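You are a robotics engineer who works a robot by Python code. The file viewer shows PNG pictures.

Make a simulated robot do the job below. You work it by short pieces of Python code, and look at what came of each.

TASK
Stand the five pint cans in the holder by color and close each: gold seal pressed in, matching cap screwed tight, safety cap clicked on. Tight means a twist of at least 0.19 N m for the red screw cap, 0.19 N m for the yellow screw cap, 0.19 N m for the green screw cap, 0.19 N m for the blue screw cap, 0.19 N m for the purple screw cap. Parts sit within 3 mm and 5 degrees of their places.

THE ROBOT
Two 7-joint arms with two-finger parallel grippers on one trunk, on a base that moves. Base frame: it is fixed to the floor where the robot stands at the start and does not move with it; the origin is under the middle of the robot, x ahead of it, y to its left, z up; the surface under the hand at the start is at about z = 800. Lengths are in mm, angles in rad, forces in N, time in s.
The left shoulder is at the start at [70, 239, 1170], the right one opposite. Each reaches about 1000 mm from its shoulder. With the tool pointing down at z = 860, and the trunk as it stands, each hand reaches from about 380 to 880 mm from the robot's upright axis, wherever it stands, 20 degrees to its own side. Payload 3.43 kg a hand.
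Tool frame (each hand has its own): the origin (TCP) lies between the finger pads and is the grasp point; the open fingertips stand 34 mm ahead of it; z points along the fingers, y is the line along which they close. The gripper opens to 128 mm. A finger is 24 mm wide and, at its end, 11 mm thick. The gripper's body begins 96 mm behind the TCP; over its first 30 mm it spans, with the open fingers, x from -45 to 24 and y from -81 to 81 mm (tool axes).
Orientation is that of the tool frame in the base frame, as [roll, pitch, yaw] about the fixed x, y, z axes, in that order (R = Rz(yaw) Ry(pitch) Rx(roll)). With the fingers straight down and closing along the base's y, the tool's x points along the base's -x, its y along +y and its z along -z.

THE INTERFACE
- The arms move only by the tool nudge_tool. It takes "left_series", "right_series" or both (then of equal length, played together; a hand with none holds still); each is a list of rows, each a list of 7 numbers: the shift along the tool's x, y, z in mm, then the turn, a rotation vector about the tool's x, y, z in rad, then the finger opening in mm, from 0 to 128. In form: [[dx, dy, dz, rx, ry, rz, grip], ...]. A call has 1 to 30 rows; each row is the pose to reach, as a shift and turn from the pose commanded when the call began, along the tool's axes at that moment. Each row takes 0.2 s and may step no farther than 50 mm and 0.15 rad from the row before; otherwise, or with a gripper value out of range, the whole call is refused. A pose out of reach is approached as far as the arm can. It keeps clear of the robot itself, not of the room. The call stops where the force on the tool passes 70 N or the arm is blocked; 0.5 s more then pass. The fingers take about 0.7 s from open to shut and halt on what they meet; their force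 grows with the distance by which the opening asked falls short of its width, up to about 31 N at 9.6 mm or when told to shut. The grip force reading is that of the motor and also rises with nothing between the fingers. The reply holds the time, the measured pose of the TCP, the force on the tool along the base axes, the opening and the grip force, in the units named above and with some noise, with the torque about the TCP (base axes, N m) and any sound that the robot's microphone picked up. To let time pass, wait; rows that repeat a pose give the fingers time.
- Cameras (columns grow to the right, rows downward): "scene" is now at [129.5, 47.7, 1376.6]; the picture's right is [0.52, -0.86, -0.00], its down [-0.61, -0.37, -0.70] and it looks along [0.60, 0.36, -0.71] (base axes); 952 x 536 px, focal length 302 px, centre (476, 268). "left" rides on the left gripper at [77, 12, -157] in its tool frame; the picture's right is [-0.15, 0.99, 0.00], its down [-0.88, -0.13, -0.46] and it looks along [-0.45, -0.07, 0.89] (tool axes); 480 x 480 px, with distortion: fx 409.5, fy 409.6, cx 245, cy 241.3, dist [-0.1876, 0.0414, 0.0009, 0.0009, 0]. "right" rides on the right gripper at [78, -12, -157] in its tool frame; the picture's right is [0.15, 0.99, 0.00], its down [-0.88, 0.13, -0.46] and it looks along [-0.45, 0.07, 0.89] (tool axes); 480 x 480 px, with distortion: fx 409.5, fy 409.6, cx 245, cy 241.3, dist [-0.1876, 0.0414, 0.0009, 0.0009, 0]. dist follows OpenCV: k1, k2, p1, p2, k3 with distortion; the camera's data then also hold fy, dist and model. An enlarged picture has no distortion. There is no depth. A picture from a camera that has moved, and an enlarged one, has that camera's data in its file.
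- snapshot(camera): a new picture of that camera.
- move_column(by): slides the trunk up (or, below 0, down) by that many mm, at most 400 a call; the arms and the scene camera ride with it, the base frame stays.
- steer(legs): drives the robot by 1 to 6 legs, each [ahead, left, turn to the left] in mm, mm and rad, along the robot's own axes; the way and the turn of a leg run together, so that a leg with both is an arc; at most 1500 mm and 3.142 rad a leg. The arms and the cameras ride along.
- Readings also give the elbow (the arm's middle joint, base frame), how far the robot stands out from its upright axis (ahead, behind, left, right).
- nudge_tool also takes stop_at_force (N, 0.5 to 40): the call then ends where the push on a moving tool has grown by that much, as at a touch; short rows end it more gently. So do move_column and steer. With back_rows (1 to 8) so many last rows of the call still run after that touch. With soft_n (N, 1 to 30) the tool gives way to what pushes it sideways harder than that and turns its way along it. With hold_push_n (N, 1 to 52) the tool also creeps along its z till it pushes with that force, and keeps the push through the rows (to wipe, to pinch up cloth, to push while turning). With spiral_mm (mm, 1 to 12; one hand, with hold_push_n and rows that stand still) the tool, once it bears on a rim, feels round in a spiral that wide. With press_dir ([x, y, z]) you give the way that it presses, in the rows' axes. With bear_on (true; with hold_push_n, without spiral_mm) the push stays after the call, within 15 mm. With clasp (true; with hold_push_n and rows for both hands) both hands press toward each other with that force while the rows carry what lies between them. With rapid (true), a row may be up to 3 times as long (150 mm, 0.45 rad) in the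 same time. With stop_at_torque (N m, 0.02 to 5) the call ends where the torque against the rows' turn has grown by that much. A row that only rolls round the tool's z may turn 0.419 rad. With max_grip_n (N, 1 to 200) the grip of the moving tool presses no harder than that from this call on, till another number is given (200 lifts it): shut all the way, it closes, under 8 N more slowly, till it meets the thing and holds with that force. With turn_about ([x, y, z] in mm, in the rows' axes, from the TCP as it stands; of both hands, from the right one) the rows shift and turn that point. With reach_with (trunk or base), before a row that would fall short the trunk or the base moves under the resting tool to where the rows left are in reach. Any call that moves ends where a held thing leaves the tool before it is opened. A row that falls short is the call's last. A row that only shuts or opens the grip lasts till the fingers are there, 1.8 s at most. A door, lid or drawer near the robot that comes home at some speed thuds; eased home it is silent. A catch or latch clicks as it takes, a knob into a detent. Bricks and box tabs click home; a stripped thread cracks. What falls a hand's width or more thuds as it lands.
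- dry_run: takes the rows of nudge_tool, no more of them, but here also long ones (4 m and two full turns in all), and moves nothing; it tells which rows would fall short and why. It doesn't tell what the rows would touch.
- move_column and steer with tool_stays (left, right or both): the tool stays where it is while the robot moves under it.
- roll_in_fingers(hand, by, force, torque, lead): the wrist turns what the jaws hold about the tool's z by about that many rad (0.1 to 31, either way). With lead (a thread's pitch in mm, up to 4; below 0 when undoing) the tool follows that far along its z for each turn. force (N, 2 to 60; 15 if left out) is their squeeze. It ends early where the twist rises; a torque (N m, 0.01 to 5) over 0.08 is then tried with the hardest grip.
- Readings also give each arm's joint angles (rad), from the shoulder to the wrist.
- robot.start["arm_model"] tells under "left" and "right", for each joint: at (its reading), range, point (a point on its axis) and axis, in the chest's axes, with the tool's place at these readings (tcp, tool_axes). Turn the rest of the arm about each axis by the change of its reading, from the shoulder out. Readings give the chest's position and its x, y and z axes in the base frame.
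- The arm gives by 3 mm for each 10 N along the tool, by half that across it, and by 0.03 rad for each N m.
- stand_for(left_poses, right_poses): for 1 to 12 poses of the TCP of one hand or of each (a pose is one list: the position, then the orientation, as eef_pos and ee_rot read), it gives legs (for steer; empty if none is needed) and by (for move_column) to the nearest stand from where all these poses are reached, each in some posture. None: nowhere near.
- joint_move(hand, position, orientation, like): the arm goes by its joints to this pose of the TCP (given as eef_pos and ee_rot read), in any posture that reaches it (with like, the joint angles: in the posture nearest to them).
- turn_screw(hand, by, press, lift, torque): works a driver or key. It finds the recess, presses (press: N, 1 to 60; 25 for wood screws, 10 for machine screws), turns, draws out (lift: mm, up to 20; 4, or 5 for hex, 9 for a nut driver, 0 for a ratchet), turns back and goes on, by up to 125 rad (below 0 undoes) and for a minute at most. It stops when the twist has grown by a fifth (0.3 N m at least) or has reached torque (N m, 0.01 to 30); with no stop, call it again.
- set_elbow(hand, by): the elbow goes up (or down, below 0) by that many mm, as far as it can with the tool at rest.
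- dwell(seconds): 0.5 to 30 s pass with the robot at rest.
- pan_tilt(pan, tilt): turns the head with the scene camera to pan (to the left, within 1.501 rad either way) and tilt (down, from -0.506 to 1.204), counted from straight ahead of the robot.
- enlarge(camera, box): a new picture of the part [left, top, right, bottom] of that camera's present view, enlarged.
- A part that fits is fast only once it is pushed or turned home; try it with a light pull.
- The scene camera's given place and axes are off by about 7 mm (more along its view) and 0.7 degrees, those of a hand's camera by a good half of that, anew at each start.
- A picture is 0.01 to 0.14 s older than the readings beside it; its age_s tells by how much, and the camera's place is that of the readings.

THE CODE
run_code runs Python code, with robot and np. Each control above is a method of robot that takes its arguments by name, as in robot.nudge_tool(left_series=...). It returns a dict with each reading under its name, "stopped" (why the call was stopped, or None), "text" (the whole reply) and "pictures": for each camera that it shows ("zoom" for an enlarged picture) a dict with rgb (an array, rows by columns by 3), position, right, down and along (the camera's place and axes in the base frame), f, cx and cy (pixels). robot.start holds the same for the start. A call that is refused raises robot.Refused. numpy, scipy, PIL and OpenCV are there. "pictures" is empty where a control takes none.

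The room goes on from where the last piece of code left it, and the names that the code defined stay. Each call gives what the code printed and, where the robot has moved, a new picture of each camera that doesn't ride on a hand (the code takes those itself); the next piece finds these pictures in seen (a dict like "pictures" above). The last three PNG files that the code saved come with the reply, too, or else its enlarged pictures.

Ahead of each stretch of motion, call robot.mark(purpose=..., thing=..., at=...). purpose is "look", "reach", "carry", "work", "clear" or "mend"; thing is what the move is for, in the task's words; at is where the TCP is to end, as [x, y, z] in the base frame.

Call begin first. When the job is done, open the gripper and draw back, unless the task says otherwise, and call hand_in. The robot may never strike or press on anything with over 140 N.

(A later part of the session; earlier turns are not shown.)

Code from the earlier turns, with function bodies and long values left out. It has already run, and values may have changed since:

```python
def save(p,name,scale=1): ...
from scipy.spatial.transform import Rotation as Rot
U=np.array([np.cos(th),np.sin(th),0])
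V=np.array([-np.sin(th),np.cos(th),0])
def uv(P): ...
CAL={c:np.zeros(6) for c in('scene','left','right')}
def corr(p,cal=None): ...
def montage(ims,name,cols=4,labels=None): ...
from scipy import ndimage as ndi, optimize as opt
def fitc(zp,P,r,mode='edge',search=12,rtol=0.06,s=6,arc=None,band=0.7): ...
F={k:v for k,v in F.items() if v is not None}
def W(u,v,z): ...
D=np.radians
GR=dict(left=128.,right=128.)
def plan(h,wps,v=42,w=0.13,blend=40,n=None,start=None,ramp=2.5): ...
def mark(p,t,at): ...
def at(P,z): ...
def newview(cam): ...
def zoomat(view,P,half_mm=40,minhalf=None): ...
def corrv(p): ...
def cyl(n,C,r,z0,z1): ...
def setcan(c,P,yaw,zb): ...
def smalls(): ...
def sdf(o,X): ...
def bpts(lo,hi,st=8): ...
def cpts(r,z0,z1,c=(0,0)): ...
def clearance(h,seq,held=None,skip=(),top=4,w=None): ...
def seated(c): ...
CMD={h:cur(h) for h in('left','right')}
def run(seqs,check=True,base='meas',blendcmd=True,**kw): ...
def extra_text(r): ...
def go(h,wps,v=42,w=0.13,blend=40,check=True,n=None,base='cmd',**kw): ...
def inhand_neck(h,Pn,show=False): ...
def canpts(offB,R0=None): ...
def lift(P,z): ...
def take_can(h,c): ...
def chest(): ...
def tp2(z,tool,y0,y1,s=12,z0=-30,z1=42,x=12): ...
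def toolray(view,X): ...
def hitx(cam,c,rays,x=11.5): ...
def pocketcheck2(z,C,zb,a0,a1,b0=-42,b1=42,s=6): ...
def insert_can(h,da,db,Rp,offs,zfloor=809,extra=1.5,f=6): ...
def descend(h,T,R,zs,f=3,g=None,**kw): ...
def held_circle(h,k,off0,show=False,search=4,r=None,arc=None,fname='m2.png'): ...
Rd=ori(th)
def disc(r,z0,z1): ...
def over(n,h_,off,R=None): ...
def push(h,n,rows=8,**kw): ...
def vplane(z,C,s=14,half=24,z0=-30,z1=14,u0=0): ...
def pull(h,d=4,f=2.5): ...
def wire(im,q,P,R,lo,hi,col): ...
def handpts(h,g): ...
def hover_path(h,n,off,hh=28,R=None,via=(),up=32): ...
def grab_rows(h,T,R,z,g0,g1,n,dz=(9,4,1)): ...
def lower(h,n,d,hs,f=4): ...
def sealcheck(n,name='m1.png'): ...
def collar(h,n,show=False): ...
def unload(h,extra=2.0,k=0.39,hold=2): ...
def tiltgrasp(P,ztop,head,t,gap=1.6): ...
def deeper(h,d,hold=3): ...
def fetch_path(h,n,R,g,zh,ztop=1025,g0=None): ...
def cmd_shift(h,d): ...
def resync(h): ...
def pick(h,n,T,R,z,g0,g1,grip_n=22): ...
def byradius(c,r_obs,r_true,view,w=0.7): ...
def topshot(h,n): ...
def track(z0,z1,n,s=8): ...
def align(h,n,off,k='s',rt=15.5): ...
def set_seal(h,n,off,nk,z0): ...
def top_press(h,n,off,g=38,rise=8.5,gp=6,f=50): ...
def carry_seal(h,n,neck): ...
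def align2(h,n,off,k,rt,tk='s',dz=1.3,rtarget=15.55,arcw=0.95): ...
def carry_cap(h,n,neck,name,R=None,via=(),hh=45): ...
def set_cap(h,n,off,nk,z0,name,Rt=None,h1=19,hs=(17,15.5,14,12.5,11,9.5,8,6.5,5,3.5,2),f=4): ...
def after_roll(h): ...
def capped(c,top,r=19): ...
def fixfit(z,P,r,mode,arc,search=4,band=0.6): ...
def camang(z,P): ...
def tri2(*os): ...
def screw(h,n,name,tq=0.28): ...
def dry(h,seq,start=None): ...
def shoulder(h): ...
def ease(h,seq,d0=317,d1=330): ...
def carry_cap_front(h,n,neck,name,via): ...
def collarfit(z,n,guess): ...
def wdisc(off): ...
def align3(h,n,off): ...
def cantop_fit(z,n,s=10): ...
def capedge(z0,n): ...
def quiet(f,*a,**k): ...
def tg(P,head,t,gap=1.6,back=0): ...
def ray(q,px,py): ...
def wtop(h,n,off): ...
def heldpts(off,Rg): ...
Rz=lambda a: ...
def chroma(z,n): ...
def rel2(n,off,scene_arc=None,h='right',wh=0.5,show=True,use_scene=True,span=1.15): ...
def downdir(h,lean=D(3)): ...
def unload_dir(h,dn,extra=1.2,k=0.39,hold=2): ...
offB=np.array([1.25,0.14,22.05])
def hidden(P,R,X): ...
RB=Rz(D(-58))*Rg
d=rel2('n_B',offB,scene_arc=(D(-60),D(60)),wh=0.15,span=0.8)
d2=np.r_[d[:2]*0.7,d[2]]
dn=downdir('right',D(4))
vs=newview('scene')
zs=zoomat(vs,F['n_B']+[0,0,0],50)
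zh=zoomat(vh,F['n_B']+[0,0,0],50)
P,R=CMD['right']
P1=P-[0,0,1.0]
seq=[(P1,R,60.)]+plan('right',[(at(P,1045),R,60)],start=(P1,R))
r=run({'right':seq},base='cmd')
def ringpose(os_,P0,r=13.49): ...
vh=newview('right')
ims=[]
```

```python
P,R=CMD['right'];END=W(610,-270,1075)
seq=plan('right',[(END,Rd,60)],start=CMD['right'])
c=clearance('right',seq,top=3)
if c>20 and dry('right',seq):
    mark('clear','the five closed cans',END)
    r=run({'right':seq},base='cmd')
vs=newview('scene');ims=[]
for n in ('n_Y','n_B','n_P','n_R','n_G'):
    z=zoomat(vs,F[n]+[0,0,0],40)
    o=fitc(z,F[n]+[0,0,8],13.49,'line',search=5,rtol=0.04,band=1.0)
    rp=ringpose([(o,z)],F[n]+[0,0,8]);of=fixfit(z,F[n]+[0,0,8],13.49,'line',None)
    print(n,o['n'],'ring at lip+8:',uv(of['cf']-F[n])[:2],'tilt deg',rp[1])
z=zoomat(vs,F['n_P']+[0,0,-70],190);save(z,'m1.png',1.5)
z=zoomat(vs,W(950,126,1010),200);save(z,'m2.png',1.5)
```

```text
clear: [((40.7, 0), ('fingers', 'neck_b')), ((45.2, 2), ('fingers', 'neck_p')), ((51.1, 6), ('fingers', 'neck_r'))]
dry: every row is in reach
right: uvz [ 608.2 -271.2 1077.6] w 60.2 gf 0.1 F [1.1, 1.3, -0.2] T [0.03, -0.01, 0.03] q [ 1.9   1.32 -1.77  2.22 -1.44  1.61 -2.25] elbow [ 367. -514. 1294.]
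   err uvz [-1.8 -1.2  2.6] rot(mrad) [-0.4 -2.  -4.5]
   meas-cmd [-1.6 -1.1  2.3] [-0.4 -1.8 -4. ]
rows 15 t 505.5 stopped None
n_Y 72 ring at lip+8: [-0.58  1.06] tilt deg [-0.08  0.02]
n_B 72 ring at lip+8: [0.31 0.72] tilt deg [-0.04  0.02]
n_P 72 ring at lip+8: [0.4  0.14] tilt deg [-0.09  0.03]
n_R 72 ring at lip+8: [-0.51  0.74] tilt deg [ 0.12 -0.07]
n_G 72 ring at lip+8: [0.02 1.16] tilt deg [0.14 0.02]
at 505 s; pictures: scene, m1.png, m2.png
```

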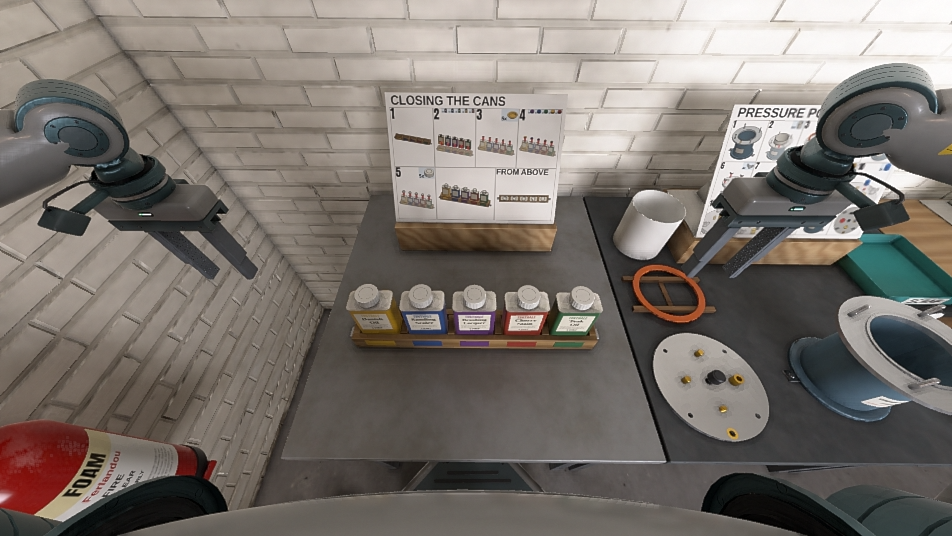

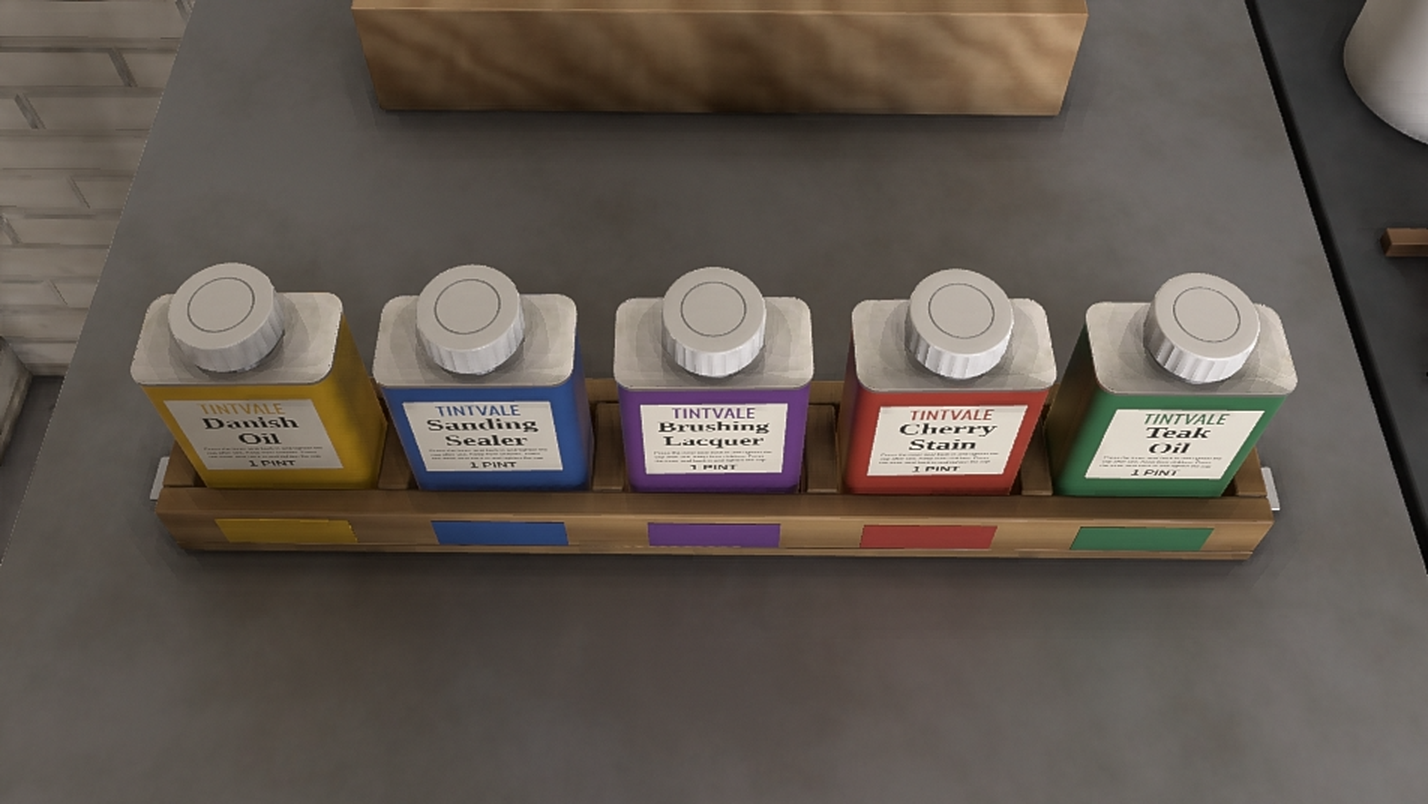

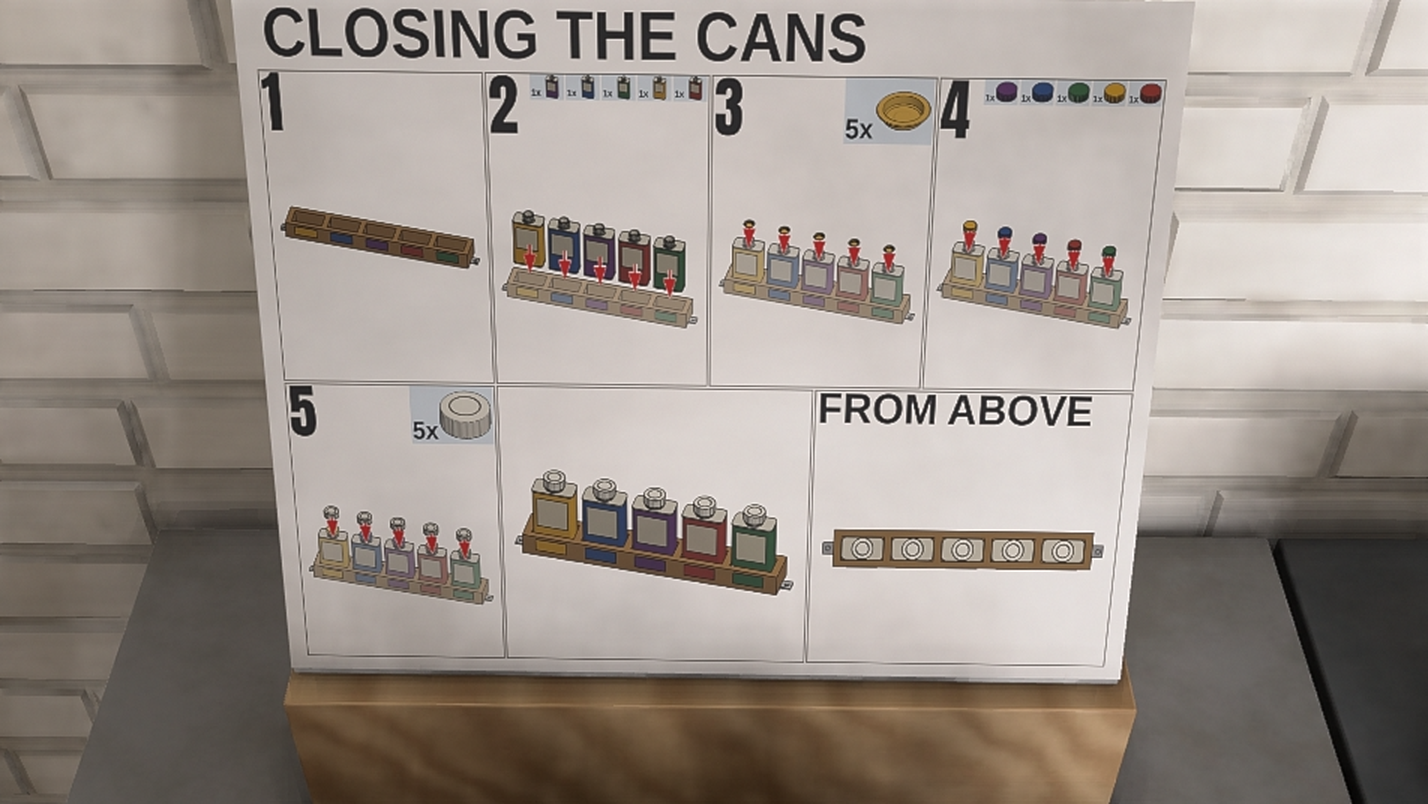

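Request:
hand_in()

```text
Handed in.
```

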